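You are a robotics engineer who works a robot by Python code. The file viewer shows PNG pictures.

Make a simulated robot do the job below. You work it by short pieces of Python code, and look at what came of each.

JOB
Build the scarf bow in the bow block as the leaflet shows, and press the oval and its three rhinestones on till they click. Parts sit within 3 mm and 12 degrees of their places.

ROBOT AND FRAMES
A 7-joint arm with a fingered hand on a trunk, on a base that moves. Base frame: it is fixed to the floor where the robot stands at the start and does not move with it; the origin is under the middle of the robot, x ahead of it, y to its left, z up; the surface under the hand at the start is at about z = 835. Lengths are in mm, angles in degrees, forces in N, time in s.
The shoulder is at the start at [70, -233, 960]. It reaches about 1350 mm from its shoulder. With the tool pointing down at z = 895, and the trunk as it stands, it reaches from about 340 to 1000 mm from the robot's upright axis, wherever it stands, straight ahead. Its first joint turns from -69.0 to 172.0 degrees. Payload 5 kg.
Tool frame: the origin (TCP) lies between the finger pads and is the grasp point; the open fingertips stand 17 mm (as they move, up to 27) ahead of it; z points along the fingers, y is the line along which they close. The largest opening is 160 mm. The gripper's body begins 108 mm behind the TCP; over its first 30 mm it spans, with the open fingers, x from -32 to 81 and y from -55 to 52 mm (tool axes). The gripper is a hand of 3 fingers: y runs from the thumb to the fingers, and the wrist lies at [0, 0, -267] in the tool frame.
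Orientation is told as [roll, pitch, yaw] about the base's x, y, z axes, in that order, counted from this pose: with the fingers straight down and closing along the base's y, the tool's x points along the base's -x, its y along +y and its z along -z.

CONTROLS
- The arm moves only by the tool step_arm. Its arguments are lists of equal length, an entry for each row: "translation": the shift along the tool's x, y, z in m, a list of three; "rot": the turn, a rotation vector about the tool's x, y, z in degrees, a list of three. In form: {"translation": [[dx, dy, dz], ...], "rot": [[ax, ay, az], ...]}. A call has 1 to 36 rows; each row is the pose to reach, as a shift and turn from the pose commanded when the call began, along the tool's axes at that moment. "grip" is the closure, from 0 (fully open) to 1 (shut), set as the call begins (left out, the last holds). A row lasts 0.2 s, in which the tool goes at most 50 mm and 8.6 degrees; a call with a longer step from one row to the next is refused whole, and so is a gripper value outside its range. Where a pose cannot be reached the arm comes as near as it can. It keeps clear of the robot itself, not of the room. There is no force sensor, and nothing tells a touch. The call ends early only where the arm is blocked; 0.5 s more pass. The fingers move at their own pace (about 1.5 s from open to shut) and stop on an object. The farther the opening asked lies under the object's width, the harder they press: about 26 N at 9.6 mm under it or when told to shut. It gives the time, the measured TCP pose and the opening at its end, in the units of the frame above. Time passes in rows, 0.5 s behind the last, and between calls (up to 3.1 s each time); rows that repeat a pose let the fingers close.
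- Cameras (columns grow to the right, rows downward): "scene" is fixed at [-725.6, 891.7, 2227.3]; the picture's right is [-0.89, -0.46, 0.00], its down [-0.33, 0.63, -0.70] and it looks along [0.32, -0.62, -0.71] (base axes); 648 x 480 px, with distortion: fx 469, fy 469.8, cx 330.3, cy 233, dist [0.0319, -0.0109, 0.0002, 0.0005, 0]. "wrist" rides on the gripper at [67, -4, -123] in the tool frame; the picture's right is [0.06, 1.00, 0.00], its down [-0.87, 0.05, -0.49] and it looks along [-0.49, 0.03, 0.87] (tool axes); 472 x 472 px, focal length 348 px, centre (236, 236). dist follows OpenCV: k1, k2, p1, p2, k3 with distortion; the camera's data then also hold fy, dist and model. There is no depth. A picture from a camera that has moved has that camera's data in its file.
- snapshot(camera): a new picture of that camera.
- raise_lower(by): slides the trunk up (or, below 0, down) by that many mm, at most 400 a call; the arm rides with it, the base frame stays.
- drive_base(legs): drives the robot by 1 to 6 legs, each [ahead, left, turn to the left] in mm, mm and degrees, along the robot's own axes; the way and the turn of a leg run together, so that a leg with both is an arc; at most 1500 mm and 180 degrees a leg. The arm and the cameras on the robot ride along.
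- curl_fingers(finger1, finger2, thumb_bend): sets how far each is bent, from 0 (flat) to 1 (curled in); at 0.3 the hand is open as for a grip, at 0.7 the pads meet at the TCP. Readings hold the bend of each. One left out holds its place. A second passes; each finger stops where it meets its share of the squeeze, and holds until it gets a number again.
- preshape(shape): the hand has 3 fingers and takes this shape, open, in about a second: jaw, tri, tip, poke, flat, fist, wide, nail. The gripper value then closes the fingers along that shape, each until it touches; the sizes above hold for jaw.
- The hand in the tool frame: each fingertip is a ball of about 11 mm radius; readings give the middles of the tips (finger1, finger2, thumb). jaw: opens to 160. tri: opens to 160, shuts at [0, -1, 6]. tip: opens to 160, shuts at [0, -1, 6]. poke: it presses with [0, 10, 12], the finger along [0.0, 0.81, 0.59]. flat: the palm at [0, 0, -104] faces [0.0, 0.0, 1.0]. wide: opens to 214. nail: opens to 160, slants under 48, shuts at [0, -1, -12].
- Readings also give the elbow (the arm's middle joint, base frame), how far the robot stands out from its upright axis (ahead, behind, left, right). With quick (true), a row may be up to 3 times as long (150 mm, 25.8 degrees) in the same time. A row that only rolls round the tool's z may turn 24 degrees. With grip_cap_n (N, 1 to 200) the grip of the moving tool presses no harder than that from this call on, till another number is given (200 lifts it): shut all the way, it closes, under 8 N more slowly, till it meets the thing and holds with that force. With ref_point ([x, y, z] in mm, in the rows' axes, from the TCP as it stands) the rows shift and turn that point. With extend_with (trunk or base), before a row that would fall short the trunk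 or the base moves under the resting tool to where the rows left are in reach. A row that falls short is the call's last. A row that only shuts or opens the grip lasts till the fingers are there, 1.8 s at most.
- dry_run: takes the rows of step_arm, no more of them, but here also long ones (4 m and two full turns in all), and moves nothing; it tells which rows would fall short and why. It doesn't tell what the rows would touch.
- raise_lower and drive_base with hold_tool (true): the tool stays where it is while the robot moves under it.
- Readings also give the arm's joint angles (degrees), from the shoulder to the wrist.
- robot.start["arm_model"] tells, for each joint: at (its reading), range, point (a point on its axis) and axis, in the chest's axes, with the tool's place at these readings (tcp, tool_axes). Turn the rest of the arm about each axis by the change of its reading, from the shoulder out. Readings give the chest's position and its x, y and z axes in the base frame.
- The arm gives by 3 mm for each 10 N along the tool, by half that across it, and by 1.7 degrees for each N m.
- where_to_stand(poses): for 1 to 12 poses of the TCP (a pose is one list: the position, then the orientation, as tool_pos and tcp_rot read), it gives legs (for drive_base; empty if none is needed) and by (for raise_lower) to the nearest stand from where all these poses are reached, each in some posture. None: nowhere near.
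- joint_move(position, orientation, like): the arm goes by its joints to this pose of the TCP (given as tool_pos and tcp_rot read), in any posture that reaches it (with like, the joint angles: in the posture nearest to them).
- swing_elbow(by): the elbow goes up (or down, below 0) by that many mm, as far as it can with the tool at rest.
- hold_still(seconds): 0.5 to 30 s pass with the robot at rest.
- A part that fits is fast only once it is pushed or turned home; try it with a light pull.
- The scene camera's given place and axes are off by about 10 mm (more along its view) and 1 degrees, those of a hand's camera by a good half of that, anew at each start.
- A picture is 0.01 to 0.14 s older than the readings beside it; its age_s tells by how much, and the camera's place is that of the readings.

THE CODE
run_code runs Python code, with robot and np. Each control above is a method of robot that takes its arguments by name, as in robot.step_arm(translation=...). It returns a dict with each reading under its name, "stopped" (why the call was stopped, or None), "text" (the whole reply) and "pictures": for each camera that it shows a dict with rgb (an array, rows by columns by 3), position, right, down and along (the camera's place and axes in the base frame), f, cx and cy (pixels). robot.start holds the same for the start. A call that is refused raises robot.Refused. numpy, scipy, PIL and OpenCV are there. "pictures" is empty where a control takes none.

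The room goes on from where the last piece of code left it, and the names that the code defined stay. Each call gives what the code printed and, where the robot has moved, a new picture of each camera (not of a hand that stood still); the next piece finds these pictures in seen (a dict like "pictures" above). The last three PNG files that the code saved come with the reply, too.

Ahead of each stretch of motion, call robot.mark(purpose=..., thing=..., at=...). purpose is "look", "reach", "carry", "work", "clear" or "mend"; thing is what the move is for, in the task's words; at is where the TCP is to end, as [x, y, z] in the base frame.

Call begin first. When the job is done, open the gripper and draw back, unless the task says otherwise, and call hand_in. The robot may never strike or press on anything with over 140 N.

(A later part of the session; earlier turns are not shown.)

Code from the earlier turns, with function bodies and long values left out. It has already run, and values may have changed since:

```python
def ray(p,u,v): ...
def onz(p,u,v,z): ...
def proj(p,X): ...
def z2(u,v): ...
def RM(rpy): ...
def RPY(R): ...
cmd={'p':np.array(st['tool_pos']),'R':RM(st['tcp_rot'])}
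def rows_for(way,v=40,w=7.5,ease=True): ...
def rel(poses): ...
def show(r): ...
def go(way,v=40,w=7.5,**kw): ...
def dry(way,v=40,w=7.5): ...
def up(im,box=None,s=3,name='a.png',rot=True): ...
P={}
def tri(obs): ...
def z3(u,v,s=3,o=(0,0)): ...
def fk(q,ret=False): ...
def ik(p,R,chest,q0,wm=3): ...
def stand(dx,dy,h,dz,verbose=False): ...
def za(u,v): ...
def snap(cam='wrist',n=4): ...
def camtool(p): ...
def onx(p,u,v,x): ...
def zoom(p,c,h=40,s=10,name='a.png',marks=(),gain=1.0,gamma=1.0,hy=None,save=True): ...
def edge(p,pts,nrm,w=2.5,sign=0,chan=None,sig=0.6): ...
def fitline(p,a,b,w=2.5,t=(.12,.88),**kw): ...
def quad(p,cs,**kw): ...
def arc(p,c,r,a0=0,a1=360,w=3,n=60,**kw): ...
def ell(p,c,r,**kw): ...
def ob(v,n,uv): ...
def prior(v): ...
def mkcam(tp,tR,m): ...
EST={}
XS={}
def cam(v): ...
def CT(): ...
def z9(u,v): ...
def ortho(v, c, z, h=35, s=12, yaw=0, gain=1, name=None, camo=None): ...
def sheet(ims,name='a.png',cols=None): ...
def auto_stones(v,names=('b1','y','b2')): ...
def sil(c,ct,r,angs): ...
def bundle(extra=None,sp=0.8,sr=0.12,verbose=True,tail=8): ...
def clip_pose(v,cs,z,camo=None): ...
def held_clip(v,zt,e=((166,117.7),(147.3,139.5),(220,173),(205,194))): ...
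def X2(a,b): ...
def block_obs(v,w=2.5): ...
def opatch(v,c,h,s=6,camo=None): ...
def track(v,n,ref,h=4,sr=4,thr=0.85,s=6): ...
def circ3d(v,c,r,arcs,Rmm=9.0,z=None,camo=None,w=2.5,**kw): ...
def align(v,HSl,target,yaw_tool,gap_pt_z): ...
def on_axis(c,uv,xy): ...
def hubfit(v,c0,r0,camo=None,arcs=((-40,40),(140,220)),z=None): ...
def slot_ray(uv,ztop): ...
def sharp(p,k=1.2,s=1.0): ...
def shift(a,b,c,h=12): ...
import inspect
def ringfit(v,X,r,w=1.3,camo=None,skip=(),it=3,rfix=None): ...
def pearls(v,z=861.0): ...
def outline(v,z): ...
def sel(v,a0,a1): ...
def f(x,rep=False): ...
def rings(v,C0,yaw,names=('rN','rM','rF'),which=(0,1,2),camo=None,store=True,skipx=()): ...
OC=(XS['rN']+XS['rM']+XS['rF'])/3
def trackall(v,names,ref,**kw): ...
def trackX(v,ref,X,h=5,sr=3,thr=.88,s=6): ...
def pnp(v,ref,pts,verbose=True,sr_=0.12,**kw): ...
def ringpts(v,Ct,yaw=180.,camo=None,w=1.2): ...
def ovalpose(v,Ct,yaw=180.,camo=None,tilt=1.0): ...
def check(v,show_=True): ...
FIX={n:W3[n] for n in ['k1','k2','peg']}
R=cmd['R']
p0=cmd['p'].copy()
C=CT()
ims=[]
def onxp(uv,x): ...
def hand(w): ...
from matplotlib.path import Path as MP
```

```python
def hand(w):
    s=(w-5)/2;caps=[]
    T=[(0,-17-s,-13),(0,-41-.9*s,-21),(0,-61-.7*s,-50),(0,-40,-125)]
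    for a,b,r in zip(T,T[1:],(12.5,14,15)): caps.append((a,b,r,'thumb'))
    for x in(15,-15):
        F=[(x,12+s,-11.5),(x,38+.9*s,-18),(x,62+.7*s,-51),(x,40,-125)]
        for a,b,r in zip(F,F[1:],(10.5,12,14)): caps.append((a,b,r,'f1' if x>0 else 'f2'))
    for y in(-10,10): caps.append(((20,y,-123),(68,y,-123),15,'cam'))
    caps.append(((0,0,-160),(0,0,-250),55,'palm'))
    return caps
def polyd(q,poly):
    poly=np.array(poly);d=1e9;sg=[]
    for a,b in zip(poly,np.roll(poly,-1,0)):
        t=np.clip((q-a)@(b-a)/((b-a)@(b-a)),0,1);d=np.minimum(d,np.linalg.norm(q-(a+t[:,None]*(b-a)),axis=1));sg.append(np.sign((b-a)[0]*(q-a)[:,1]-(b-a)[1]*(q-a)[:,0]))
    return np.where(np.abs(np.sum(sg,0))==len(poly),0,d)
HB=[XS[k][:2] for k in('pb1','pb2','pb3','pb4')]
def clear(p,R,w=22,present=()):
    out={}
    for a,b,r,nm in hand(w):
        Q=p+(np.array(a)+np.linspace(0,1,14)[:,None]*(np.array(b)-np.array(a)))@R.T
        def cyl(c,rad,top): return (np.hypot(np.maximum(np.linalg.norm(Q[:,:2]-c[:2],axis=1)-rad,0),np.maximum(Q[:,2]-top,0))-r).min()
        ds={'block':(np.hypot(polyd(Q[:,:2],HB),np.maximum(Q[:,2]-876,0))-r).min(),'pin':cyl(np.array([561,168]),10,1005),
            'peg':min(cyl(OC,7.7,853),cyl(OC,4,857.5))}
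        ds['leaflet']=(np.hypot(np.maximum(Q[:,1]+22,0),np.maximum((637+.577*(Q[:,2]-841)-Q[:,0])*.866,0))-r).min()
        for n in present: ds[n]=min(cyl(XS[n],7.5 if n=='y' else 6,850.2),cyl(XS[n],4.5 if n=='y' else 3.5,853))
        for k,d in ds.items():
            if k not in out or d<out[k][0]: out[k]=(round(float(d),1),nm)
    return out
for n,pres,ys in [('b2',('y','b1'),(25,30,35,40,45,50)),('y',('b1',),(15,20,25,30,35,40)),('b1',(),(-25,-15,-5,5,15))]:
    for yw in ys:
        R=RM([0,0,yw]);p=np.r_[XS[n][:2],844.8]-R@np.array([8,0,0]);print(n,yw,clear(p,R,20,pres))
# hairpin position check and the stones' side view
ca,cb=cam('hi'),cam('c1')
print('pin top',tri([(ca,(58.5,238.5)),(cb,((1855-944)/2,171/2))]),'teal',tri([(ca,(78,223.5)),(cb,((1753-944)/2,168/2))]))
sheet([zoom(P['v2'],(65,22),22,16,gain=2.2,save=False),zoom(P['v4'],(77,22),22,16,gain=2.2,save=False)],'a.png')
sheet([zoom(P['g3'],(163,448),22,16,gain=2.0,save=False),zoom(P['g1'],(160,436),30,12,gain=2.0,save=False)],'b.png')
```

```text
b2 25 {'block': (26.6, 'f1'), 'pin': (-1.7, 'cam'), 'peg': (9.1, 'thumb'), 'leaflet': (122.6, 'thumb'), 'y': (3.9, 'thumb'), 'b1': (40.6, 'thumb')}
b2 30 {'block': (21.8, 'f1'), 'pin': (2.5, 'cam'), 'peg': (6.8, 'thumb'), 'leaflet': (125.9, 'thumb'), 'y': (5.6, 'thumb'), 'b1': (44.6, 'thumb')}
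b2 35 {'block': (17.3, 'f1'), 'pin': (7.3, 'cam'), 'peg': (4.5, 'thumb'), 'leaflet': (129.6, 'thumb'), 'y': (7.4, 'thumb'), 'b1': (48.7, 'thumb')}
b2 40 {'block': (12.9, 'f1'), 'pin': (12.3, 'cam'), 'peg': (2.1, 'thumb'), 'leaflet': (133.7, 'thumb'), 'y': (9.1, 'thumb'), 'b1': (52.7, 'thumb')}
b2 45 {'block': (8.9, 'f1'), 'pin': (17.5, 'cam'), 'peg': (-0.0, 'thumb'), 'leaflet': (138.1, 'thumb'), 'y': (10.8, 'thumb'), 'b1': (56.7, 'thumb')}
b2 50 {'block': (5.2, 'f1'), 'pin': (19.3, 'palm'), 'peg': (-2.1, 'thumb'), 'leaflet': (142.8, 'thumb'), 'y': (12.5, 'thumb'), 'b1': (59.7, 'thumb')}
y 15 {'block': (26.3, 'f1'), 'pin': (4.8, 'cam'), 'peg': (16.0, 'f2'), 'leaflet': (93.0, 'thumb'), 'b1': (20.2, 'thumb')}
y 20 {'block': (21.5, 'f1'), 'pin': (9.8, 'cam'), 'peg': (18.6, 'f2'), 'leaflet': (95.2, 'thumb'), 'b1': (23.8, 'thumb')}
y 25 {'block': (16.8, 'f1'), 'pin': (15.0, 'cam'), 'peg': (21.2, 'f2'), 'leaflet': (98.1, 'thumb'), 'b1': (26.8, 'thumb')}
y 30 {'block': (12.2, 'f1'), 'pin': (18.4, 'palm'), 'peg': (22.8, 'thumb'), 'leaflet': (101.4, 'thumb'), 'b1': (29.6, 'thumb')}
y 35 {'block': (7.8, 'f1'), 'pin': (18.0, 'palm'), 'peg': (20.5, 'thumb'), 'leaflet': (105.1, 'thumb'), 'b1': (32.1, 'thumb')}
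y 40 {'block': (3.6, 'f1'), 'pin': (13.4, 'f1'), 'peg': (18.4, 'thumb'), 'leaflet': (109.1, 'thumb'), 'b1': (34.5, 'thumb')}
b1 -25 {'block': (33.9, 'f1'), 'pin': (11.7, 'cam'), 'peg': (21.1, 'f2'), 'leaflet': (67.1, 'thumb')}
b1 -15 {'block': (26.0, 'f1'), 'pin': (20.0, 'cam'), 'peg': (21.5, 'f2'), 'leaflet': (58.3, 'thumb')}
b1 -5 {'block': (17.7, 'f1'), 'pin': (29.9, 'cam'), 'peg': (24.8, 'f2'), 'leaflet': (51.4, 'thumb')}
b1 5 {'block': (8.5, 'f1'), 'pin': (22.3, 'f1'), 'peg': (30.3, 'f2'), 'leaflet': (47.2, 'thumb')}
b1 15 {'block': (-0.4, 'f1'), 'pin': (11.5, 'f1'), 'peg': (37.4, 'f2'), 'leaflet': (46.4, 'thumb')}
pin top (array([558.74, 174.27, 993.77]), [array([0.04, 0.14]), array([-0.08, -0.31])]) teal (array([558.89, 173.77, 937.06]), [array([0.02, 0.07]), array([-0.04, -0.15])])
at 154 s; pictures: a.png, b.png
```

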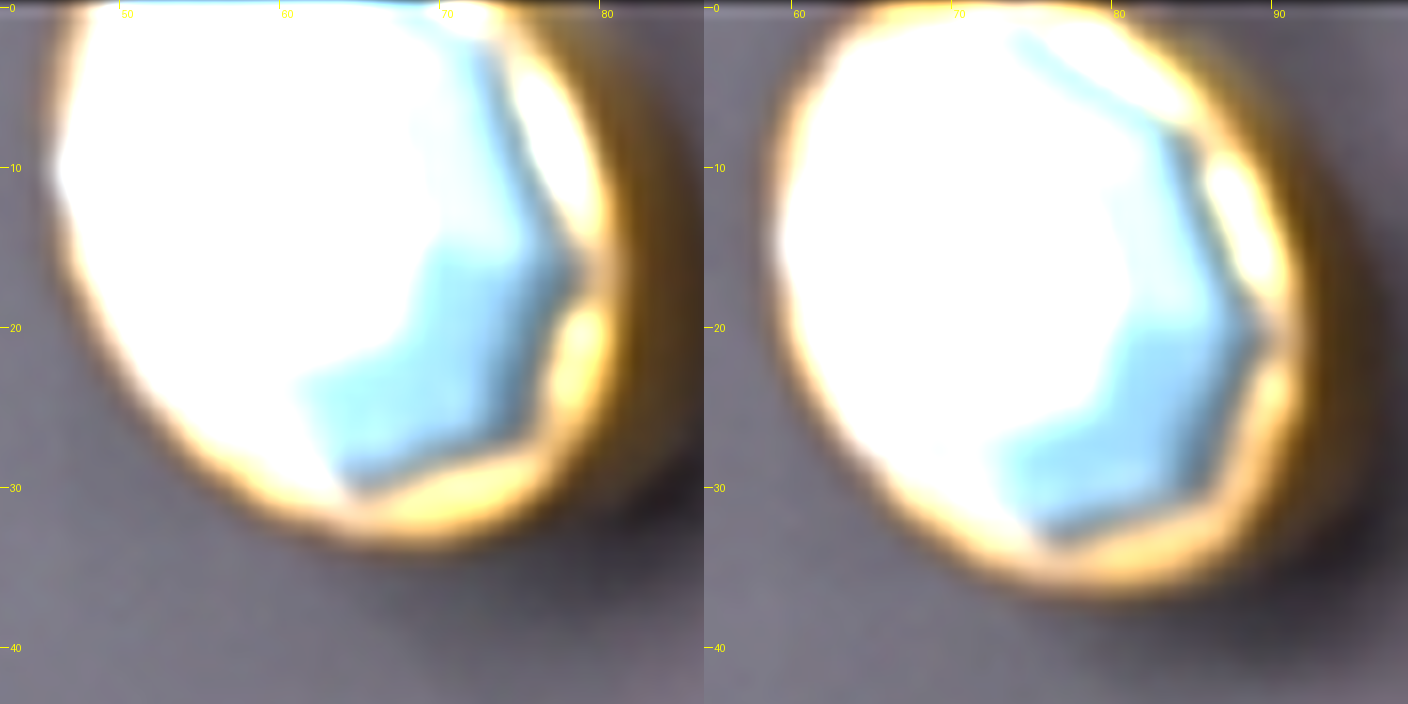

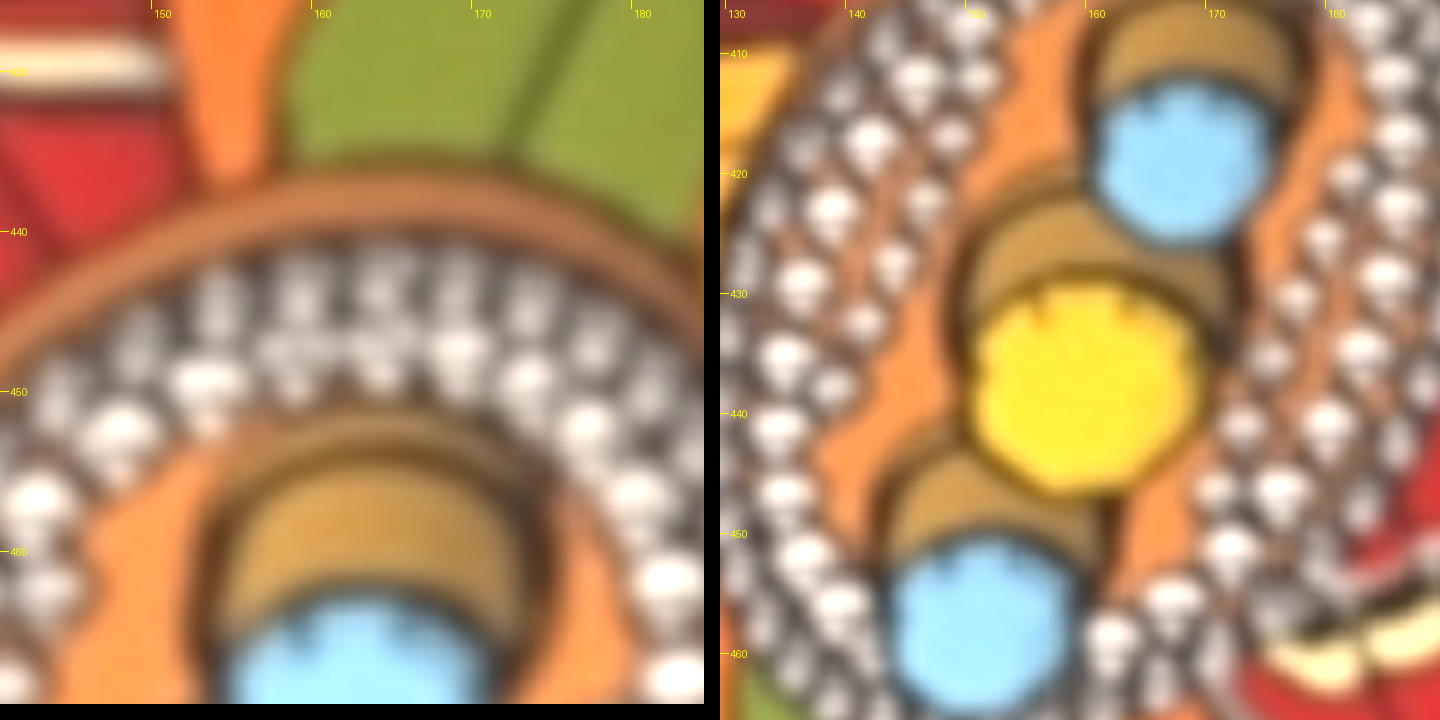

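```python
robot.mark(purpose='clear',thing='oval',at=[433.0,-286.0,912.0])
R=cmd['R'];p=cmd['p'].copy()
r=go([(p+[0,0,1.2],R),(p+[0,0,1.6],R),(p+[0,0,2.0],R),(p+[0,0,8],R,6),(p+[0,0,25],R,9)],grip=0.72)
P['v14']=snap()
uv=pnp('v14','g8',FIX,h=7);tp,tR=EST['v14']
o=ovalpose('v14',[-0.4,-0.8,18.0]);print(list(uv),'oval',o,tp+tR@o[:3],RPY(tR))
up(P['v14']['rgb'],(40,40,400,330),4,'a.png',rot=False)
```

```text
t 155.9 pos [433.2, -286.5, 912.4] rot [-0.1, -0.1, 4.9] open 46.4 stopped None | cmd [ 435.34 -288.14  910.6 ] [0.  0.  4.9]
v14 n 7 est-cmd [-2.46  2.52  2.17] pos [ 432.87 -285.61  912.77] [-0.17  0.06  4.91] res px {}
['k1', 'k2', 'peg', 'f1', 'f2', 'f3', 'f6'] oval [ -0.83  -1.46  17.57   0.07  -0.23 180.09] [ 433.81 -287.05  895.2 ] [-0.17  0.06  4.91]
at 156 s; pictures: scene, wrist, a.png
```

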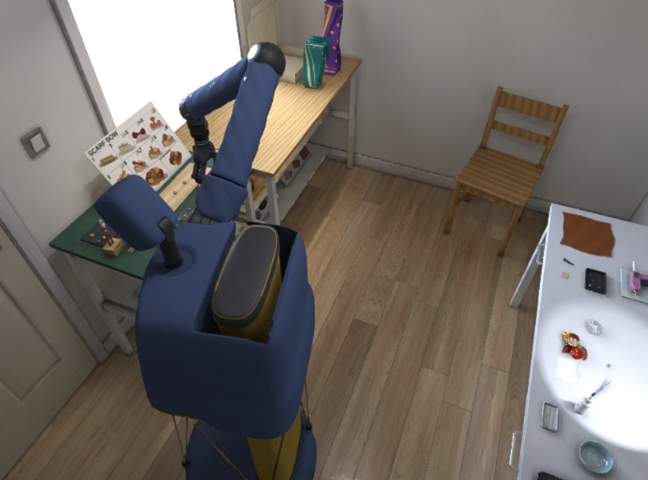

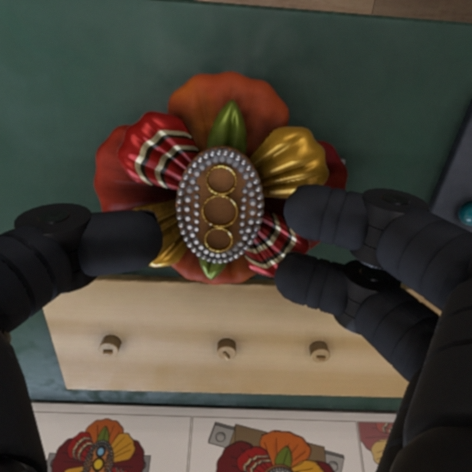

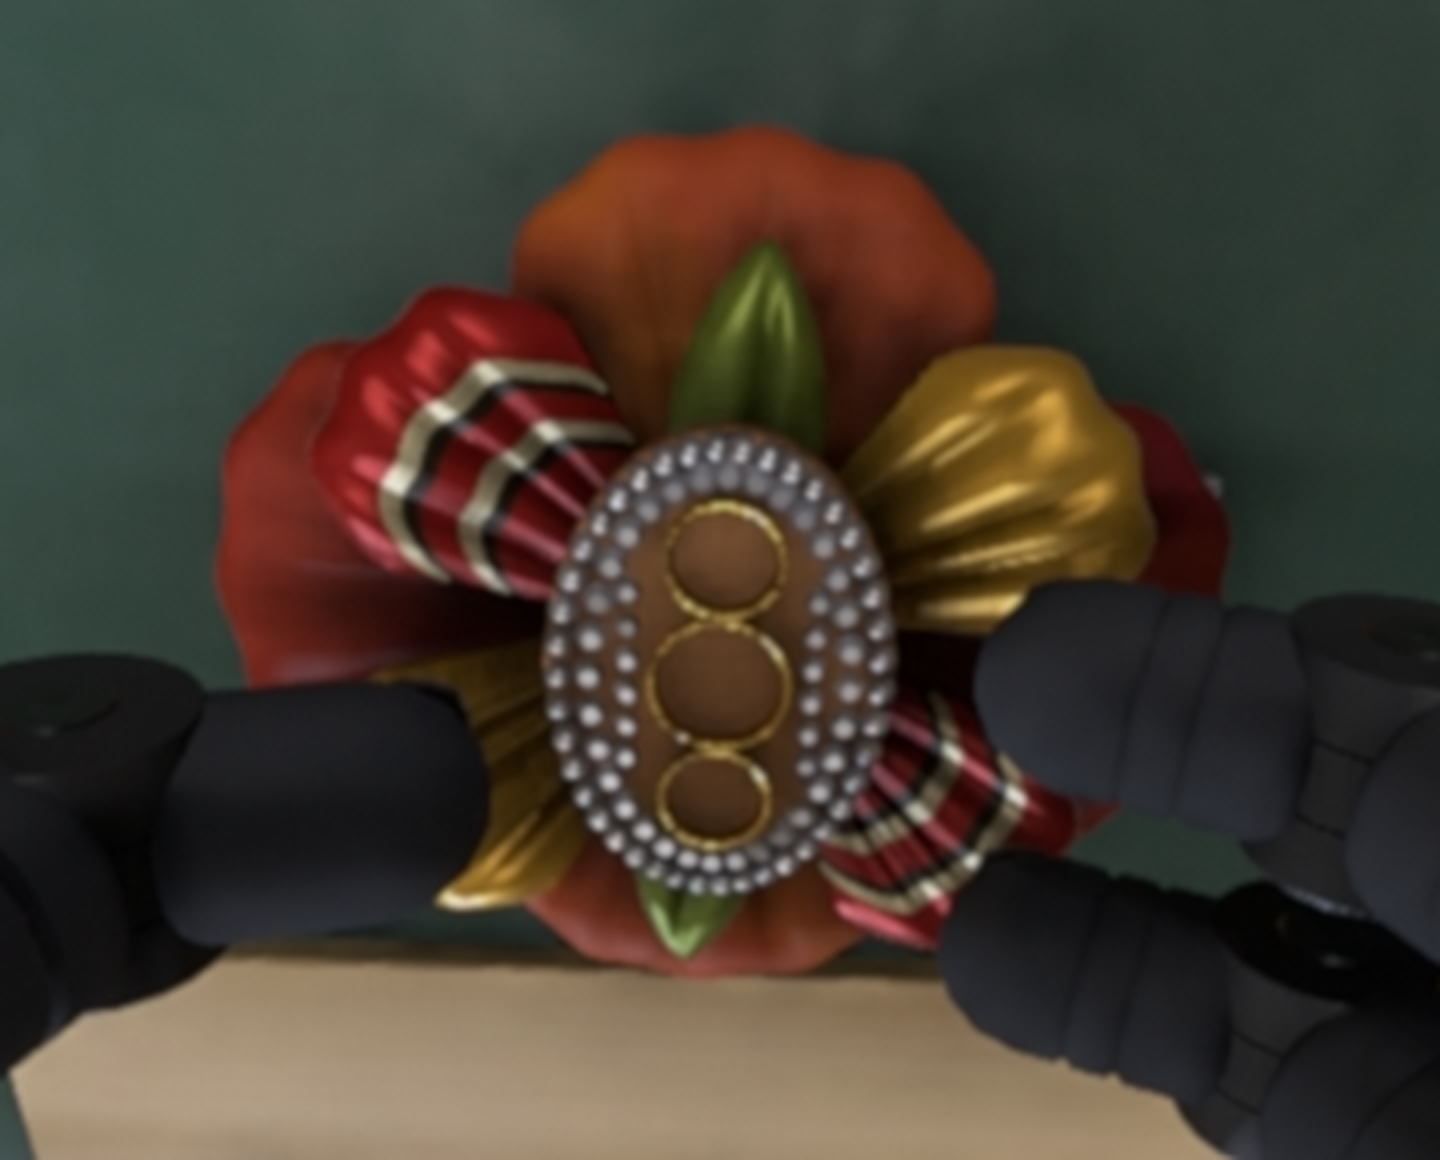

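```python
OVC=np.array([433.6,-286.8,894.4]);OVY=4.8
src=inspect.getsource(clear).replace("cyl(np.array([561,168]),10,1005)","cyl(np.array([559,173.5]),9.5,1005)");exec(src)
def pathclear(way,w,present):
    worst={}
    for p,R in rows_for([(a[0],a[1],5) for a in way],5,2):
        for k,d in clear(p,R,w,present).items():
            if k not in worst or d[0]<worst[k][0]: worst[k]=(*d,np.round(p).tolist())
    return worst
OFFL=np.array([-0.9,1.4,1.0])
SX=np.array([7.8,-0.5,0])
R=RM([0,0,35]);g=np.r_[XS['b2'][:2],845.0]-R@SX-OFFL
way=[((598,-35,914),RM([0,0,8]),46),((654,72,906),RM([0,0,14]),42),((659,148,888),RM([0,0,29]),32),(g+[1.5,-2,28],R,20),(g+[0,0,18],R,10)]
print(g,pathclear(way+[(g+[-.9,1.4,1],R)],17,('y','b1')))
print(dry(way+[(g,R)]))
```

```text
[646.54 175.77 844.  ] {'block': (17.4, 'f1', [646.0, 177.0, 845.0]), 'pin': (12.5, 'cam', [646.0, 177.0, 845.0]), 'peg': (5.0, 'thumb', [646.0, 177.0, 845.0]), 'leaflet': (25.1, 'thumb', [638.0, 42.0, 908.0]), 'y': (6.9, 'thumb', [646.0, 177.0, 845.0]), 'b1': (48.6, 'thumb', [646.0, 177.0, 845.0])}
every row is in reach
fingertips at the last pose, as now bent (base frame): [[615.0, 196.0, 855.0], [639.0, 213.0, 856.0], [666.0, 149.0, 858.0]]
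{'stopped': None, 'text': 'every row is in reach\nfingertips at the last pose, as now bent (base frame): [[615.0, 196.0, 855.0], [639.0, 213.0, 856.0], [666.0, 149.0, 858.0]]', 'every row is in reach': '', 'fingertips at the last pose, as now bent (base frame)': [[615.0, 196.0, 855.0], [639.0, 213.0, 856.0], [666.0, 149.0, 858.0]], 'pictures': {}}
at 156 s; pictures: scene, wrist
```

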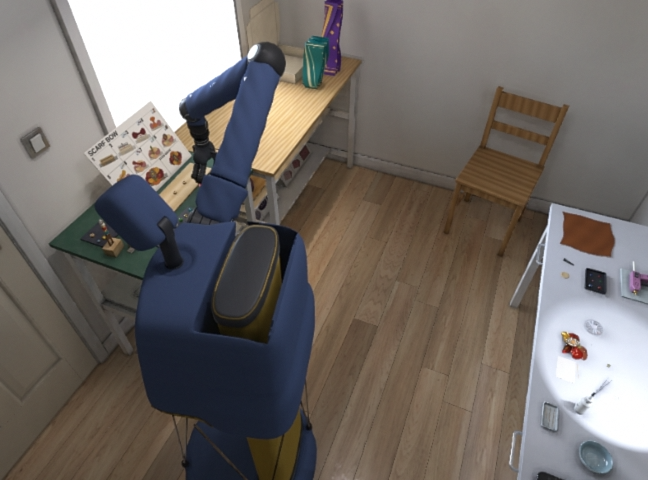

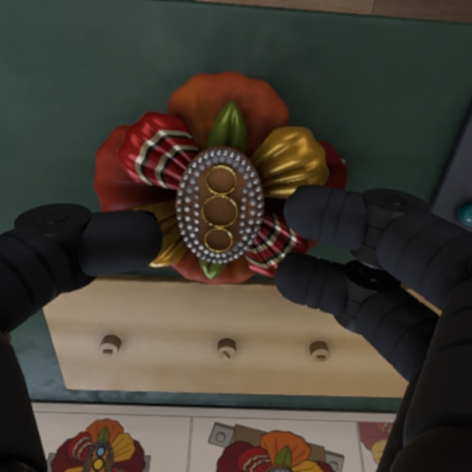

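```python
R=RM([0,0,36]);g=np.r_[XS['b2'][:2],845.0]-R@SX-OFFL
robot.mark(purpose='reach',thing='blue rhinestone',at=[float(g[0]),float(g[1]),845.0])
way=[((598,-35,914),RM([0,0,8]),46),((654,72,906),RM([0,0,14]),42),((659,148,888),RM([0,0,29]),32),(g+[2,-2.5,28],R,18),(g+[0,0,18],R,10)]
r=go(way,grip=0.885,grip_cap_n=5)
P['s1']=snap()
print(r['fingertips'])
up(np.clip(P['s1']['rgb']*1.3,0,255).astype(np.uint8),None,2.5,'a.png',rot=False)
zoom(P['s1'],proj(cam('s1'),XS['b2']),35,12,'b.png',gain=1.2,marks=[proj(cam('s1'),XS['b2'])])
```

```text
t 159.8 pos [645.4, 177.5, 863.3] rot [-0.3, 0.0, 35.9] open 18.3 stopped None | cmd [646.45 175.88 862.  ] [ 0.  0. 36.]
[[14.7, 20.3, -11.8], [-15.7, 20.3, -11.2], [-0.3, -20.8, -13.6]]
b.png origin (187, 162) scale 12
at 160 s; pictures: scene, wrist, a.png, b.png
```

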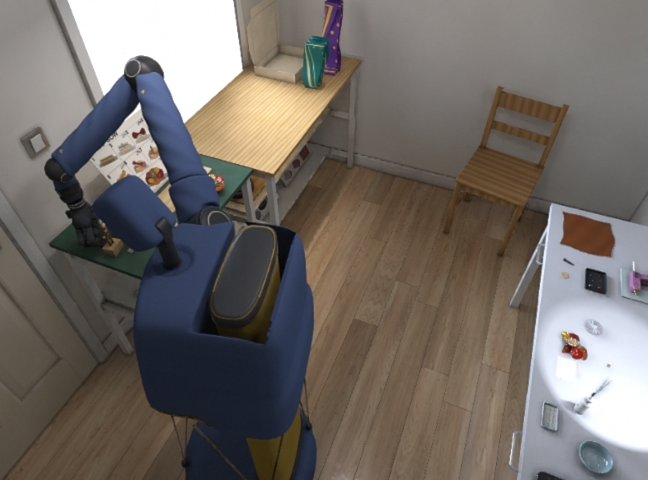

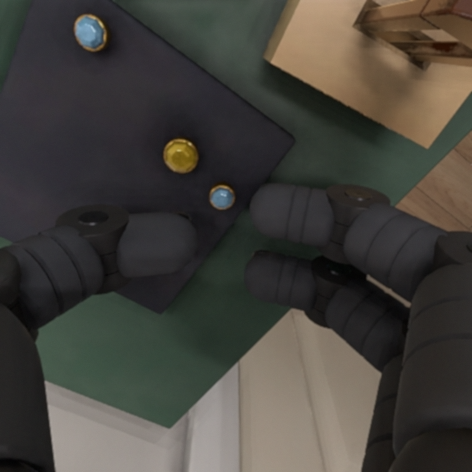

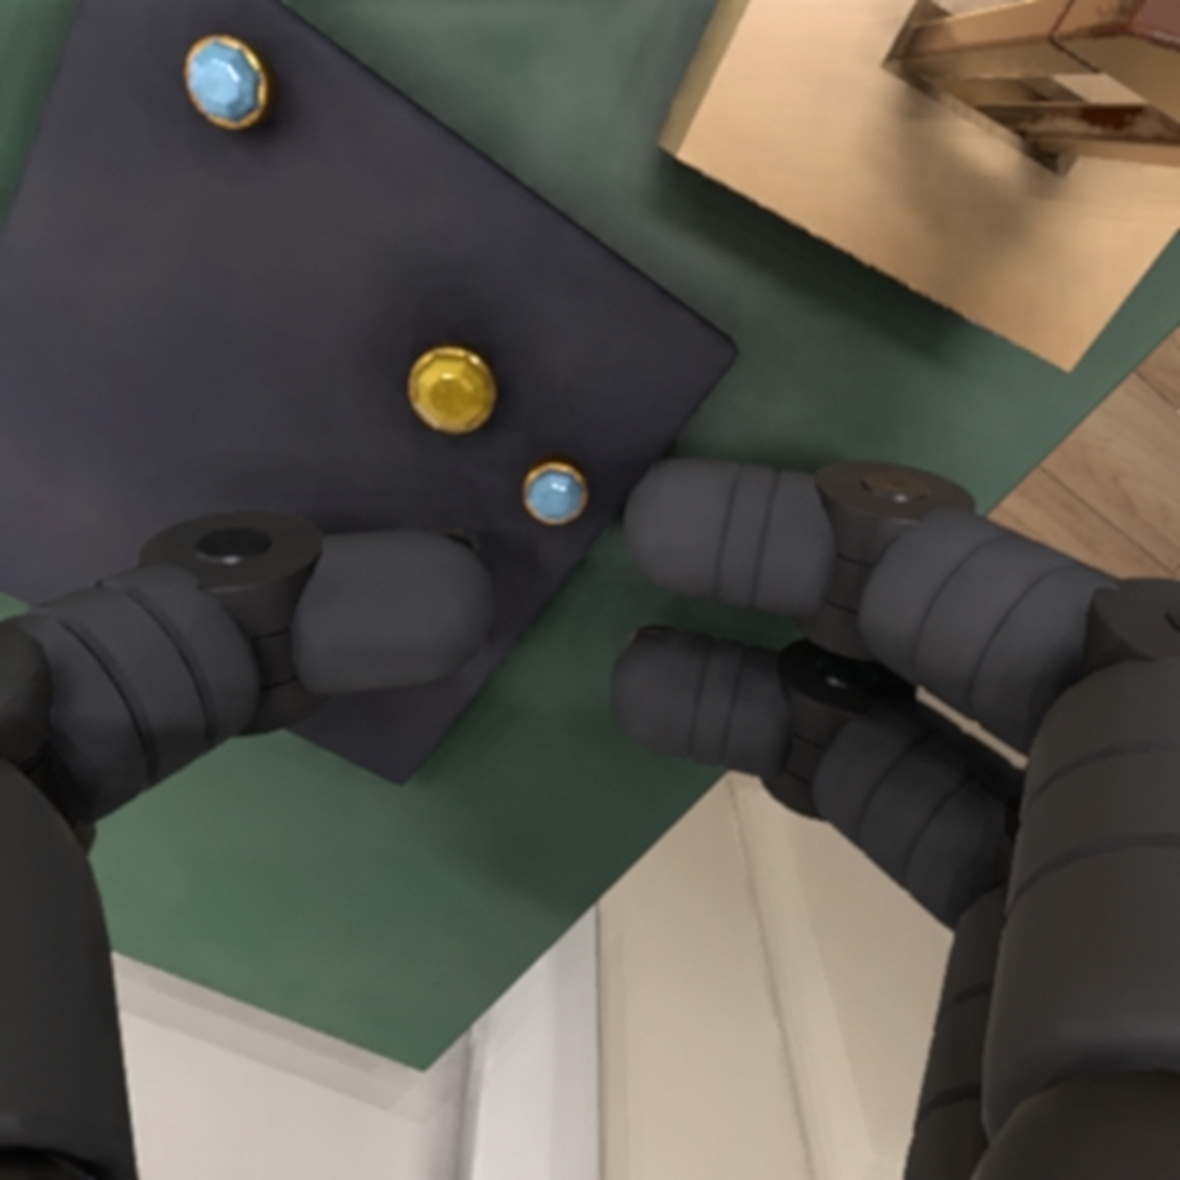

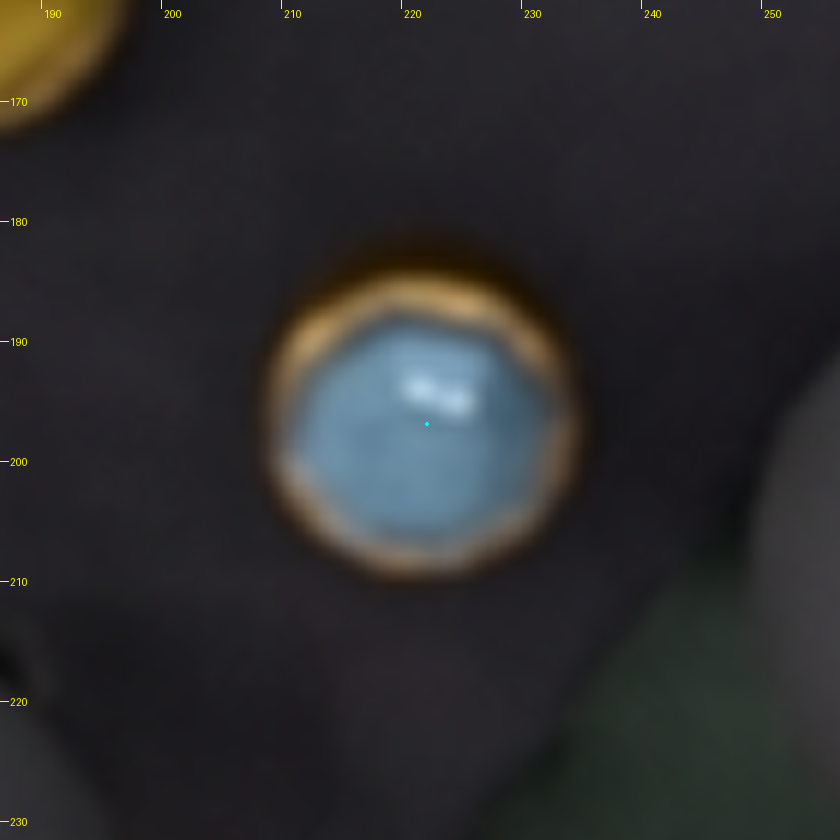

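```python
auto_stones('s1')
sheet([zoom(P[v],proj(cam(v),XS['matB']),14,16,gain=2.5,save=False) for v in ['v1','v2','v5','s1']],'a.png')
for v in ['v1','v2','v5','s1']: print(v,proj(cam(v),XS['matB']))
bundle(tail=1,verbose=True)
for n in ['b1','y','b2']:
    for v in ['v1','v4','s1']:
        c=cam(v);uv=proj(c,XS[n]);d=(XS[n]-c['position'])@c['along'];e=ell(P[v],uv,{'y':7.0}.get(n,5.6)*348.5/d,w=4,chan=[1,1,1],sign=-1)
        L=np.array([onz(c,*q,XS[n][2]) for q in e[2]]);print(n,v,XS[n],'r',np.median(np.linalg.norm(L-XS[n],axis=1)).round(2))
def circ_marks(v,c,r,z): return [(*proj(cam(v),np.array([c[0]+r*np.cos(a),c[1]+r*np.sin(a),z])),col) for a in np.radians(np.arange(0,360,15)) for col in [(0,255,255)]]
sheet([zoom(P[v],proj(cam(v),XS[n]),26,12,gain=3.5,gamma=.7,save=False,marks=circ_marks(v,XS[n],5.5,842.5)) for v,n in [('v4','b1'),('s1','b1'),('v5','b2')]],'b.png')
tp,tR=EST['s1'];print('b2 in tool',tR.T@(XS['b2']-tp),RPY(tR))
```

```text
s1 b1 [90.78 33.07] [90.03 32.28] (30.029741287231445, 38.47394561767578)
s1 y [181.11 155.76] [180.37 155.48] (32.74166488647461, 35.86094665527344)
s1 b2 [222.15 196.91] [221.62 196.87] (24.222126007080078, 25.375995635986328)
v1 [305.34  10.4 ]
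v2 [324.96   3.04]
v5 [361.31  22.11]
s1 [297.07 139.8 ]
mount [ 2.27  4.2  -4.86 -0.01  0.41  0.2  -0.04] +- [0.31 0.27 0.42 0.08 0.06 0.05 0.1 ] cost 181.1
tabc [816.74 262.84 833.08] max err 1.2 hi
leafBR [ 673.53 -444.53  841.69] max err 1.3 y9
grid1 [ 663.98 -285.    847.01] max err 1.1 leaf
yhub [549.03 -24.17 855.05] max err 1.2 c1
phub [ 573.99 -265.25  854.63] max err 1.1 b4
post [ 433.77 -286.29  888.01] max err 1.1 b5
s1 est-cmd [-0.52  1.89  1.31] [-0.33 -0.16 -0.05]
b1 v1 [619.97  97.91 850.11] r 5.5
b1 v4 [619.97  97.91 850.11] r 5.52
b1 s1 [619.97  97.91 850.11] r 5.51
y v1 [635.91 147.7  849.99] r 7.09
y v4 [635.91 147.7  849.99] r 7.06
y s1 [635.91 147.7  849.99] r 7.13
b2 v1 [639.53 172.24 850.1 ] r 5.56
b2 v4 [639.53 172.24 850.1 ] r 5.59
b2 s1 [639.53 172.24 850.1 ] r 5.62
b2 in tool [ 8.42 -0.64 13.22] [-0.36  0.06 35.95]
at 160 s; pictures: a.png, b.png
```

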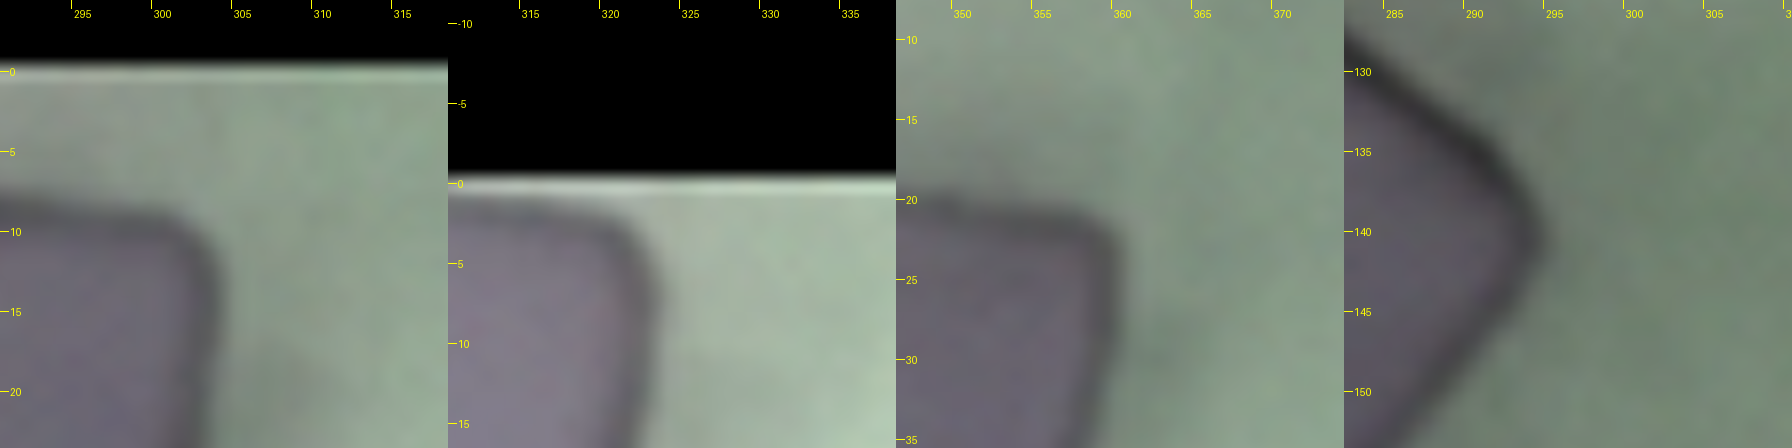

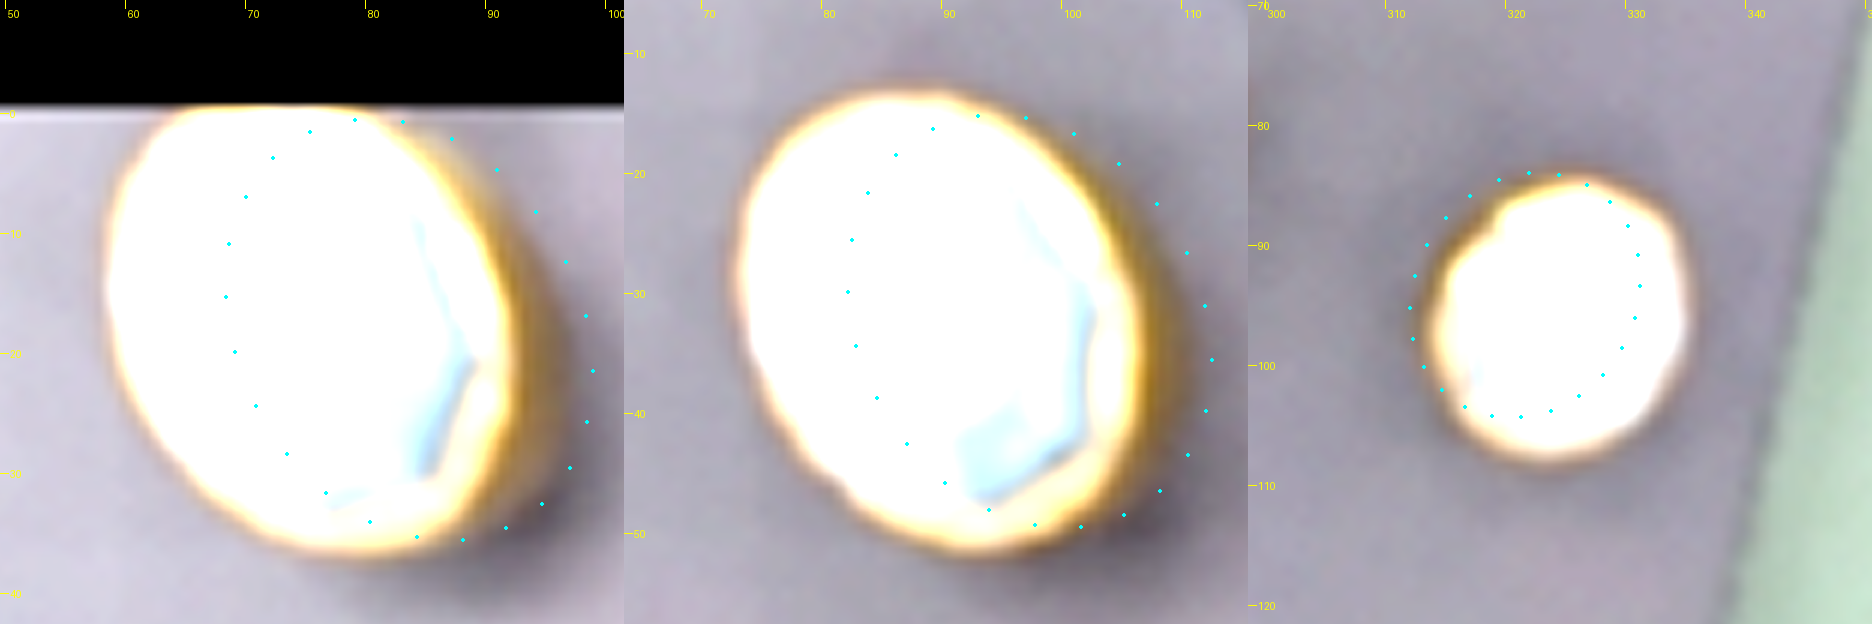

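```python
print('mat far corner',tri([(cam('v1'),z3(667,621,2.5)),(cam('s1'),z3(402,785,2.5))]))
SX=np.array([7.8,0.3,0])
p,R=align('s1',SX,XS['b2'],36,845.4);print(p,RPY(R))
r=go([(p+[0,0,6],R,12),(p,R,6)])
P['s2']=snap()
auto_stones('s2')
bundle(tail=1,verbose=False)
tp,tR=EST['s2'];print('b2 in tool',tR.T@(XS['b2']-tp),tp,RPY(tR))
zoom(P['s2'],(222,225),60,8,'a.png',gain=2.0)
```

```text
mat far corner (array([720.47, 192.09, 841.55]), [array([-0.34,  0.1 ]), array([0.38, 0.05])])
[646.53 174.69 844.09] [ 0.    0.   36.05]
t 160.6 pos [644.9, 176.5, 845.5] rot [-0.3, 0.0, 35.9] open 18.3 stopped None | cmd [646.53 174.69 844.09] [ 0.    0.   36.05]
s2 b1 [71.68 36.58] [71.82 34.65] (33.60468673706055, 43.93698501586914)
s2 y [175.23 172.7 ] [175.54 170.97] (35.279598236083984, 39.36500930786133)
s2 b2 [220.95 217.15] [221.34 215.98] (25.916057586669922, 27.576950073242188)
mount [ 2.25  4.18 -4.85 -0.    0.41  0.19 -0.04] +- [0.3  0.27 0.42 0.08 0.06 0.05 0.1 ] cost 181.7
b2 in tool [ 7.56 -0.29 -3.89] [645.47 176.87 846.16] [-0.35  0.03 35.98]
a.png origin (162, 165) scale 8
at 161 s; pictures: scene, wrist, a.png
```

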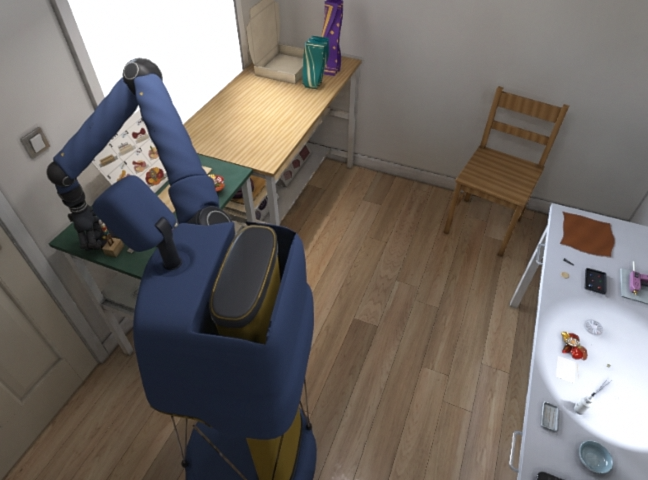

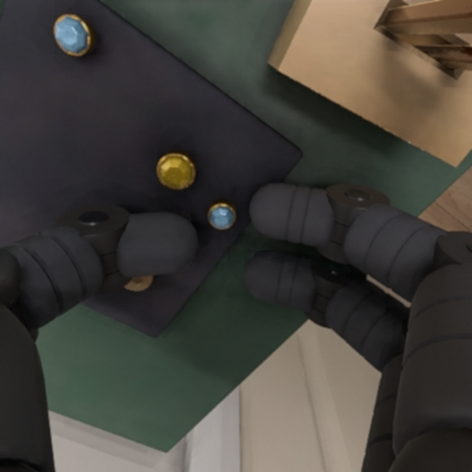

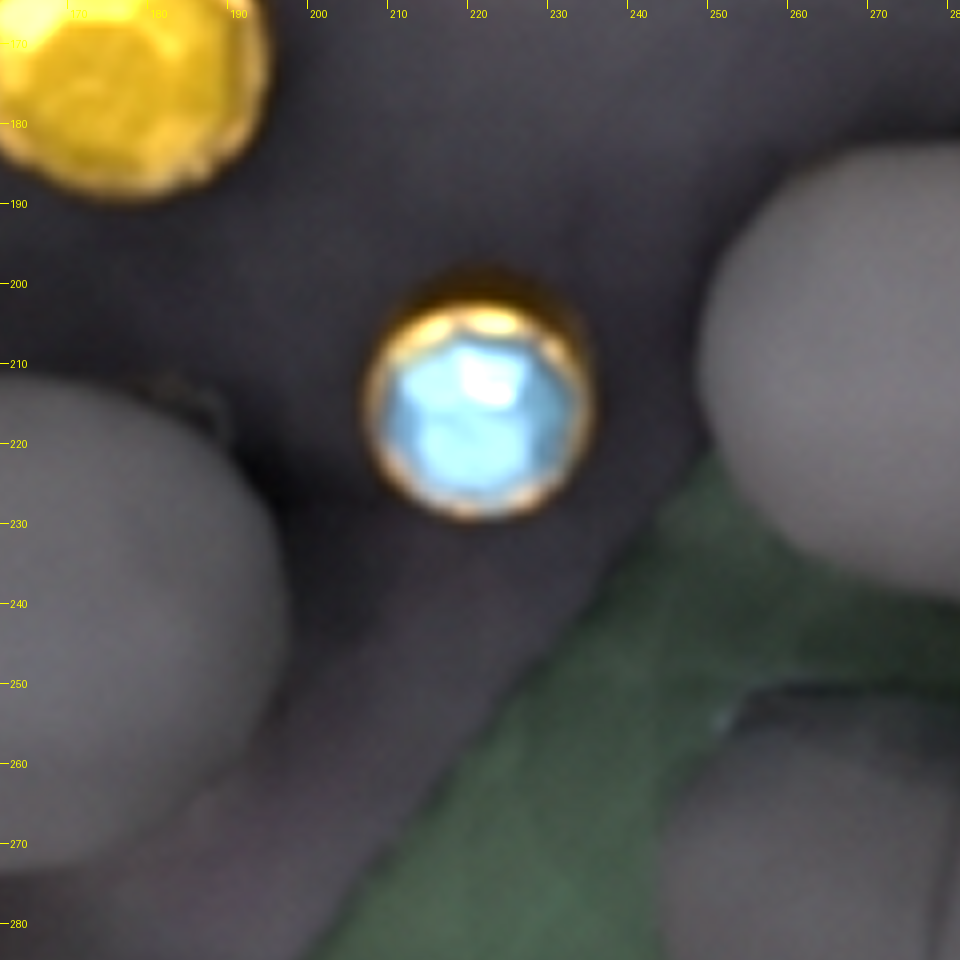

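```python
R=cmd['R'];p=cmd['p']+R@np.array([-0.2,-0.5,0.8])
r=go([(p,R)]*6,grip=1.0,grip_cap_n=5)
P['s3']=snap()
print(r['fingertips'])
zoom(P['s3'],(222,225),60,8,'a.png',gain=2.0)
```

```text
t 162.7 pos [646.3, 175.4, 844.1] rot [-0.3, 0.0, 35.9] open 0.3 stopped None | cmd [646.99 174.4  843.29] [ 0.    0.   36.05]
[[14.9, 12.0, -11.3], [-14.6, 5.9, -12.9], [0.0, -14.4, -13.1]]
a.png origin (162, 165) scale 8
at 163 s; pictures: scene, wrist, a.png
```

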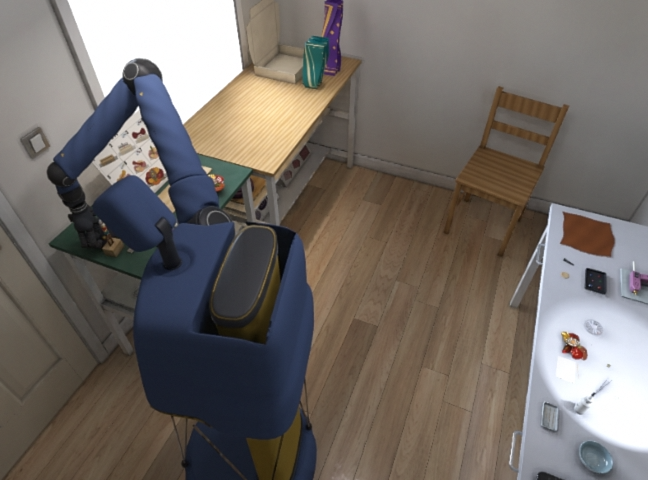

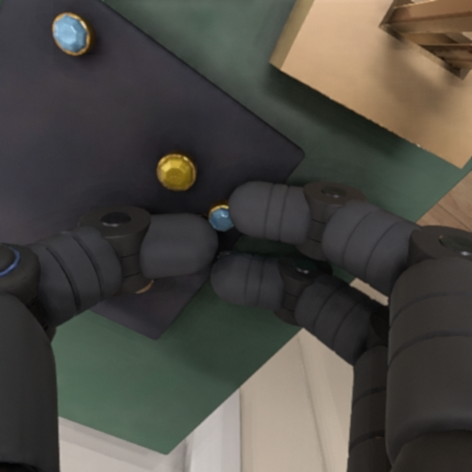

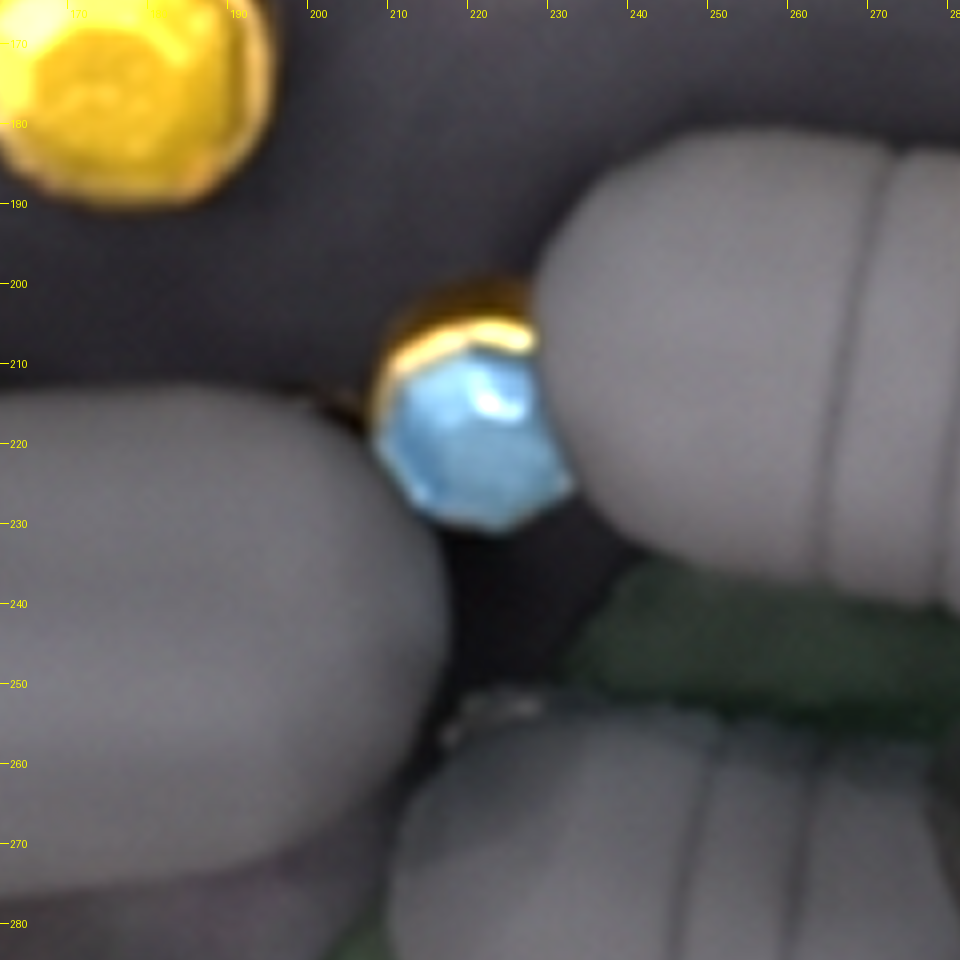

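```python
robot.mark(purpose='carry',thing='blue rhinestone',at=[426.0,-286.0,897.0])
R=cmd['R'];p=cmd['p']+[0,0,8]
r=go([(p,R,2.7)])
P['s4']=snap()
print(r['fingertips'],shift('s3','s4',(219,217),10))
sheet([zoom(P['s3'],(222,222),35,12,gain=2.0,save=False),zoom(P['s4'],(222,222),35,12,gain=2.0,save=False)],'a.png')
```

```text
t 163.8 pos [645.9, 175.8, 851.2] rot [-0.3, 0.0, 35.9] open 0.3 stopped None | cmd [646.99 174.4  851.29] [ 0.    0.   36.05]
[[14.9, 12.0, -11.3], [-14.6, 5.9, -12.9], [0.0, -14.4, -13.1]] (array([-0.06, -0.02]), 0.96)
at 164 s; pictures: scene, wrist, a.png
```

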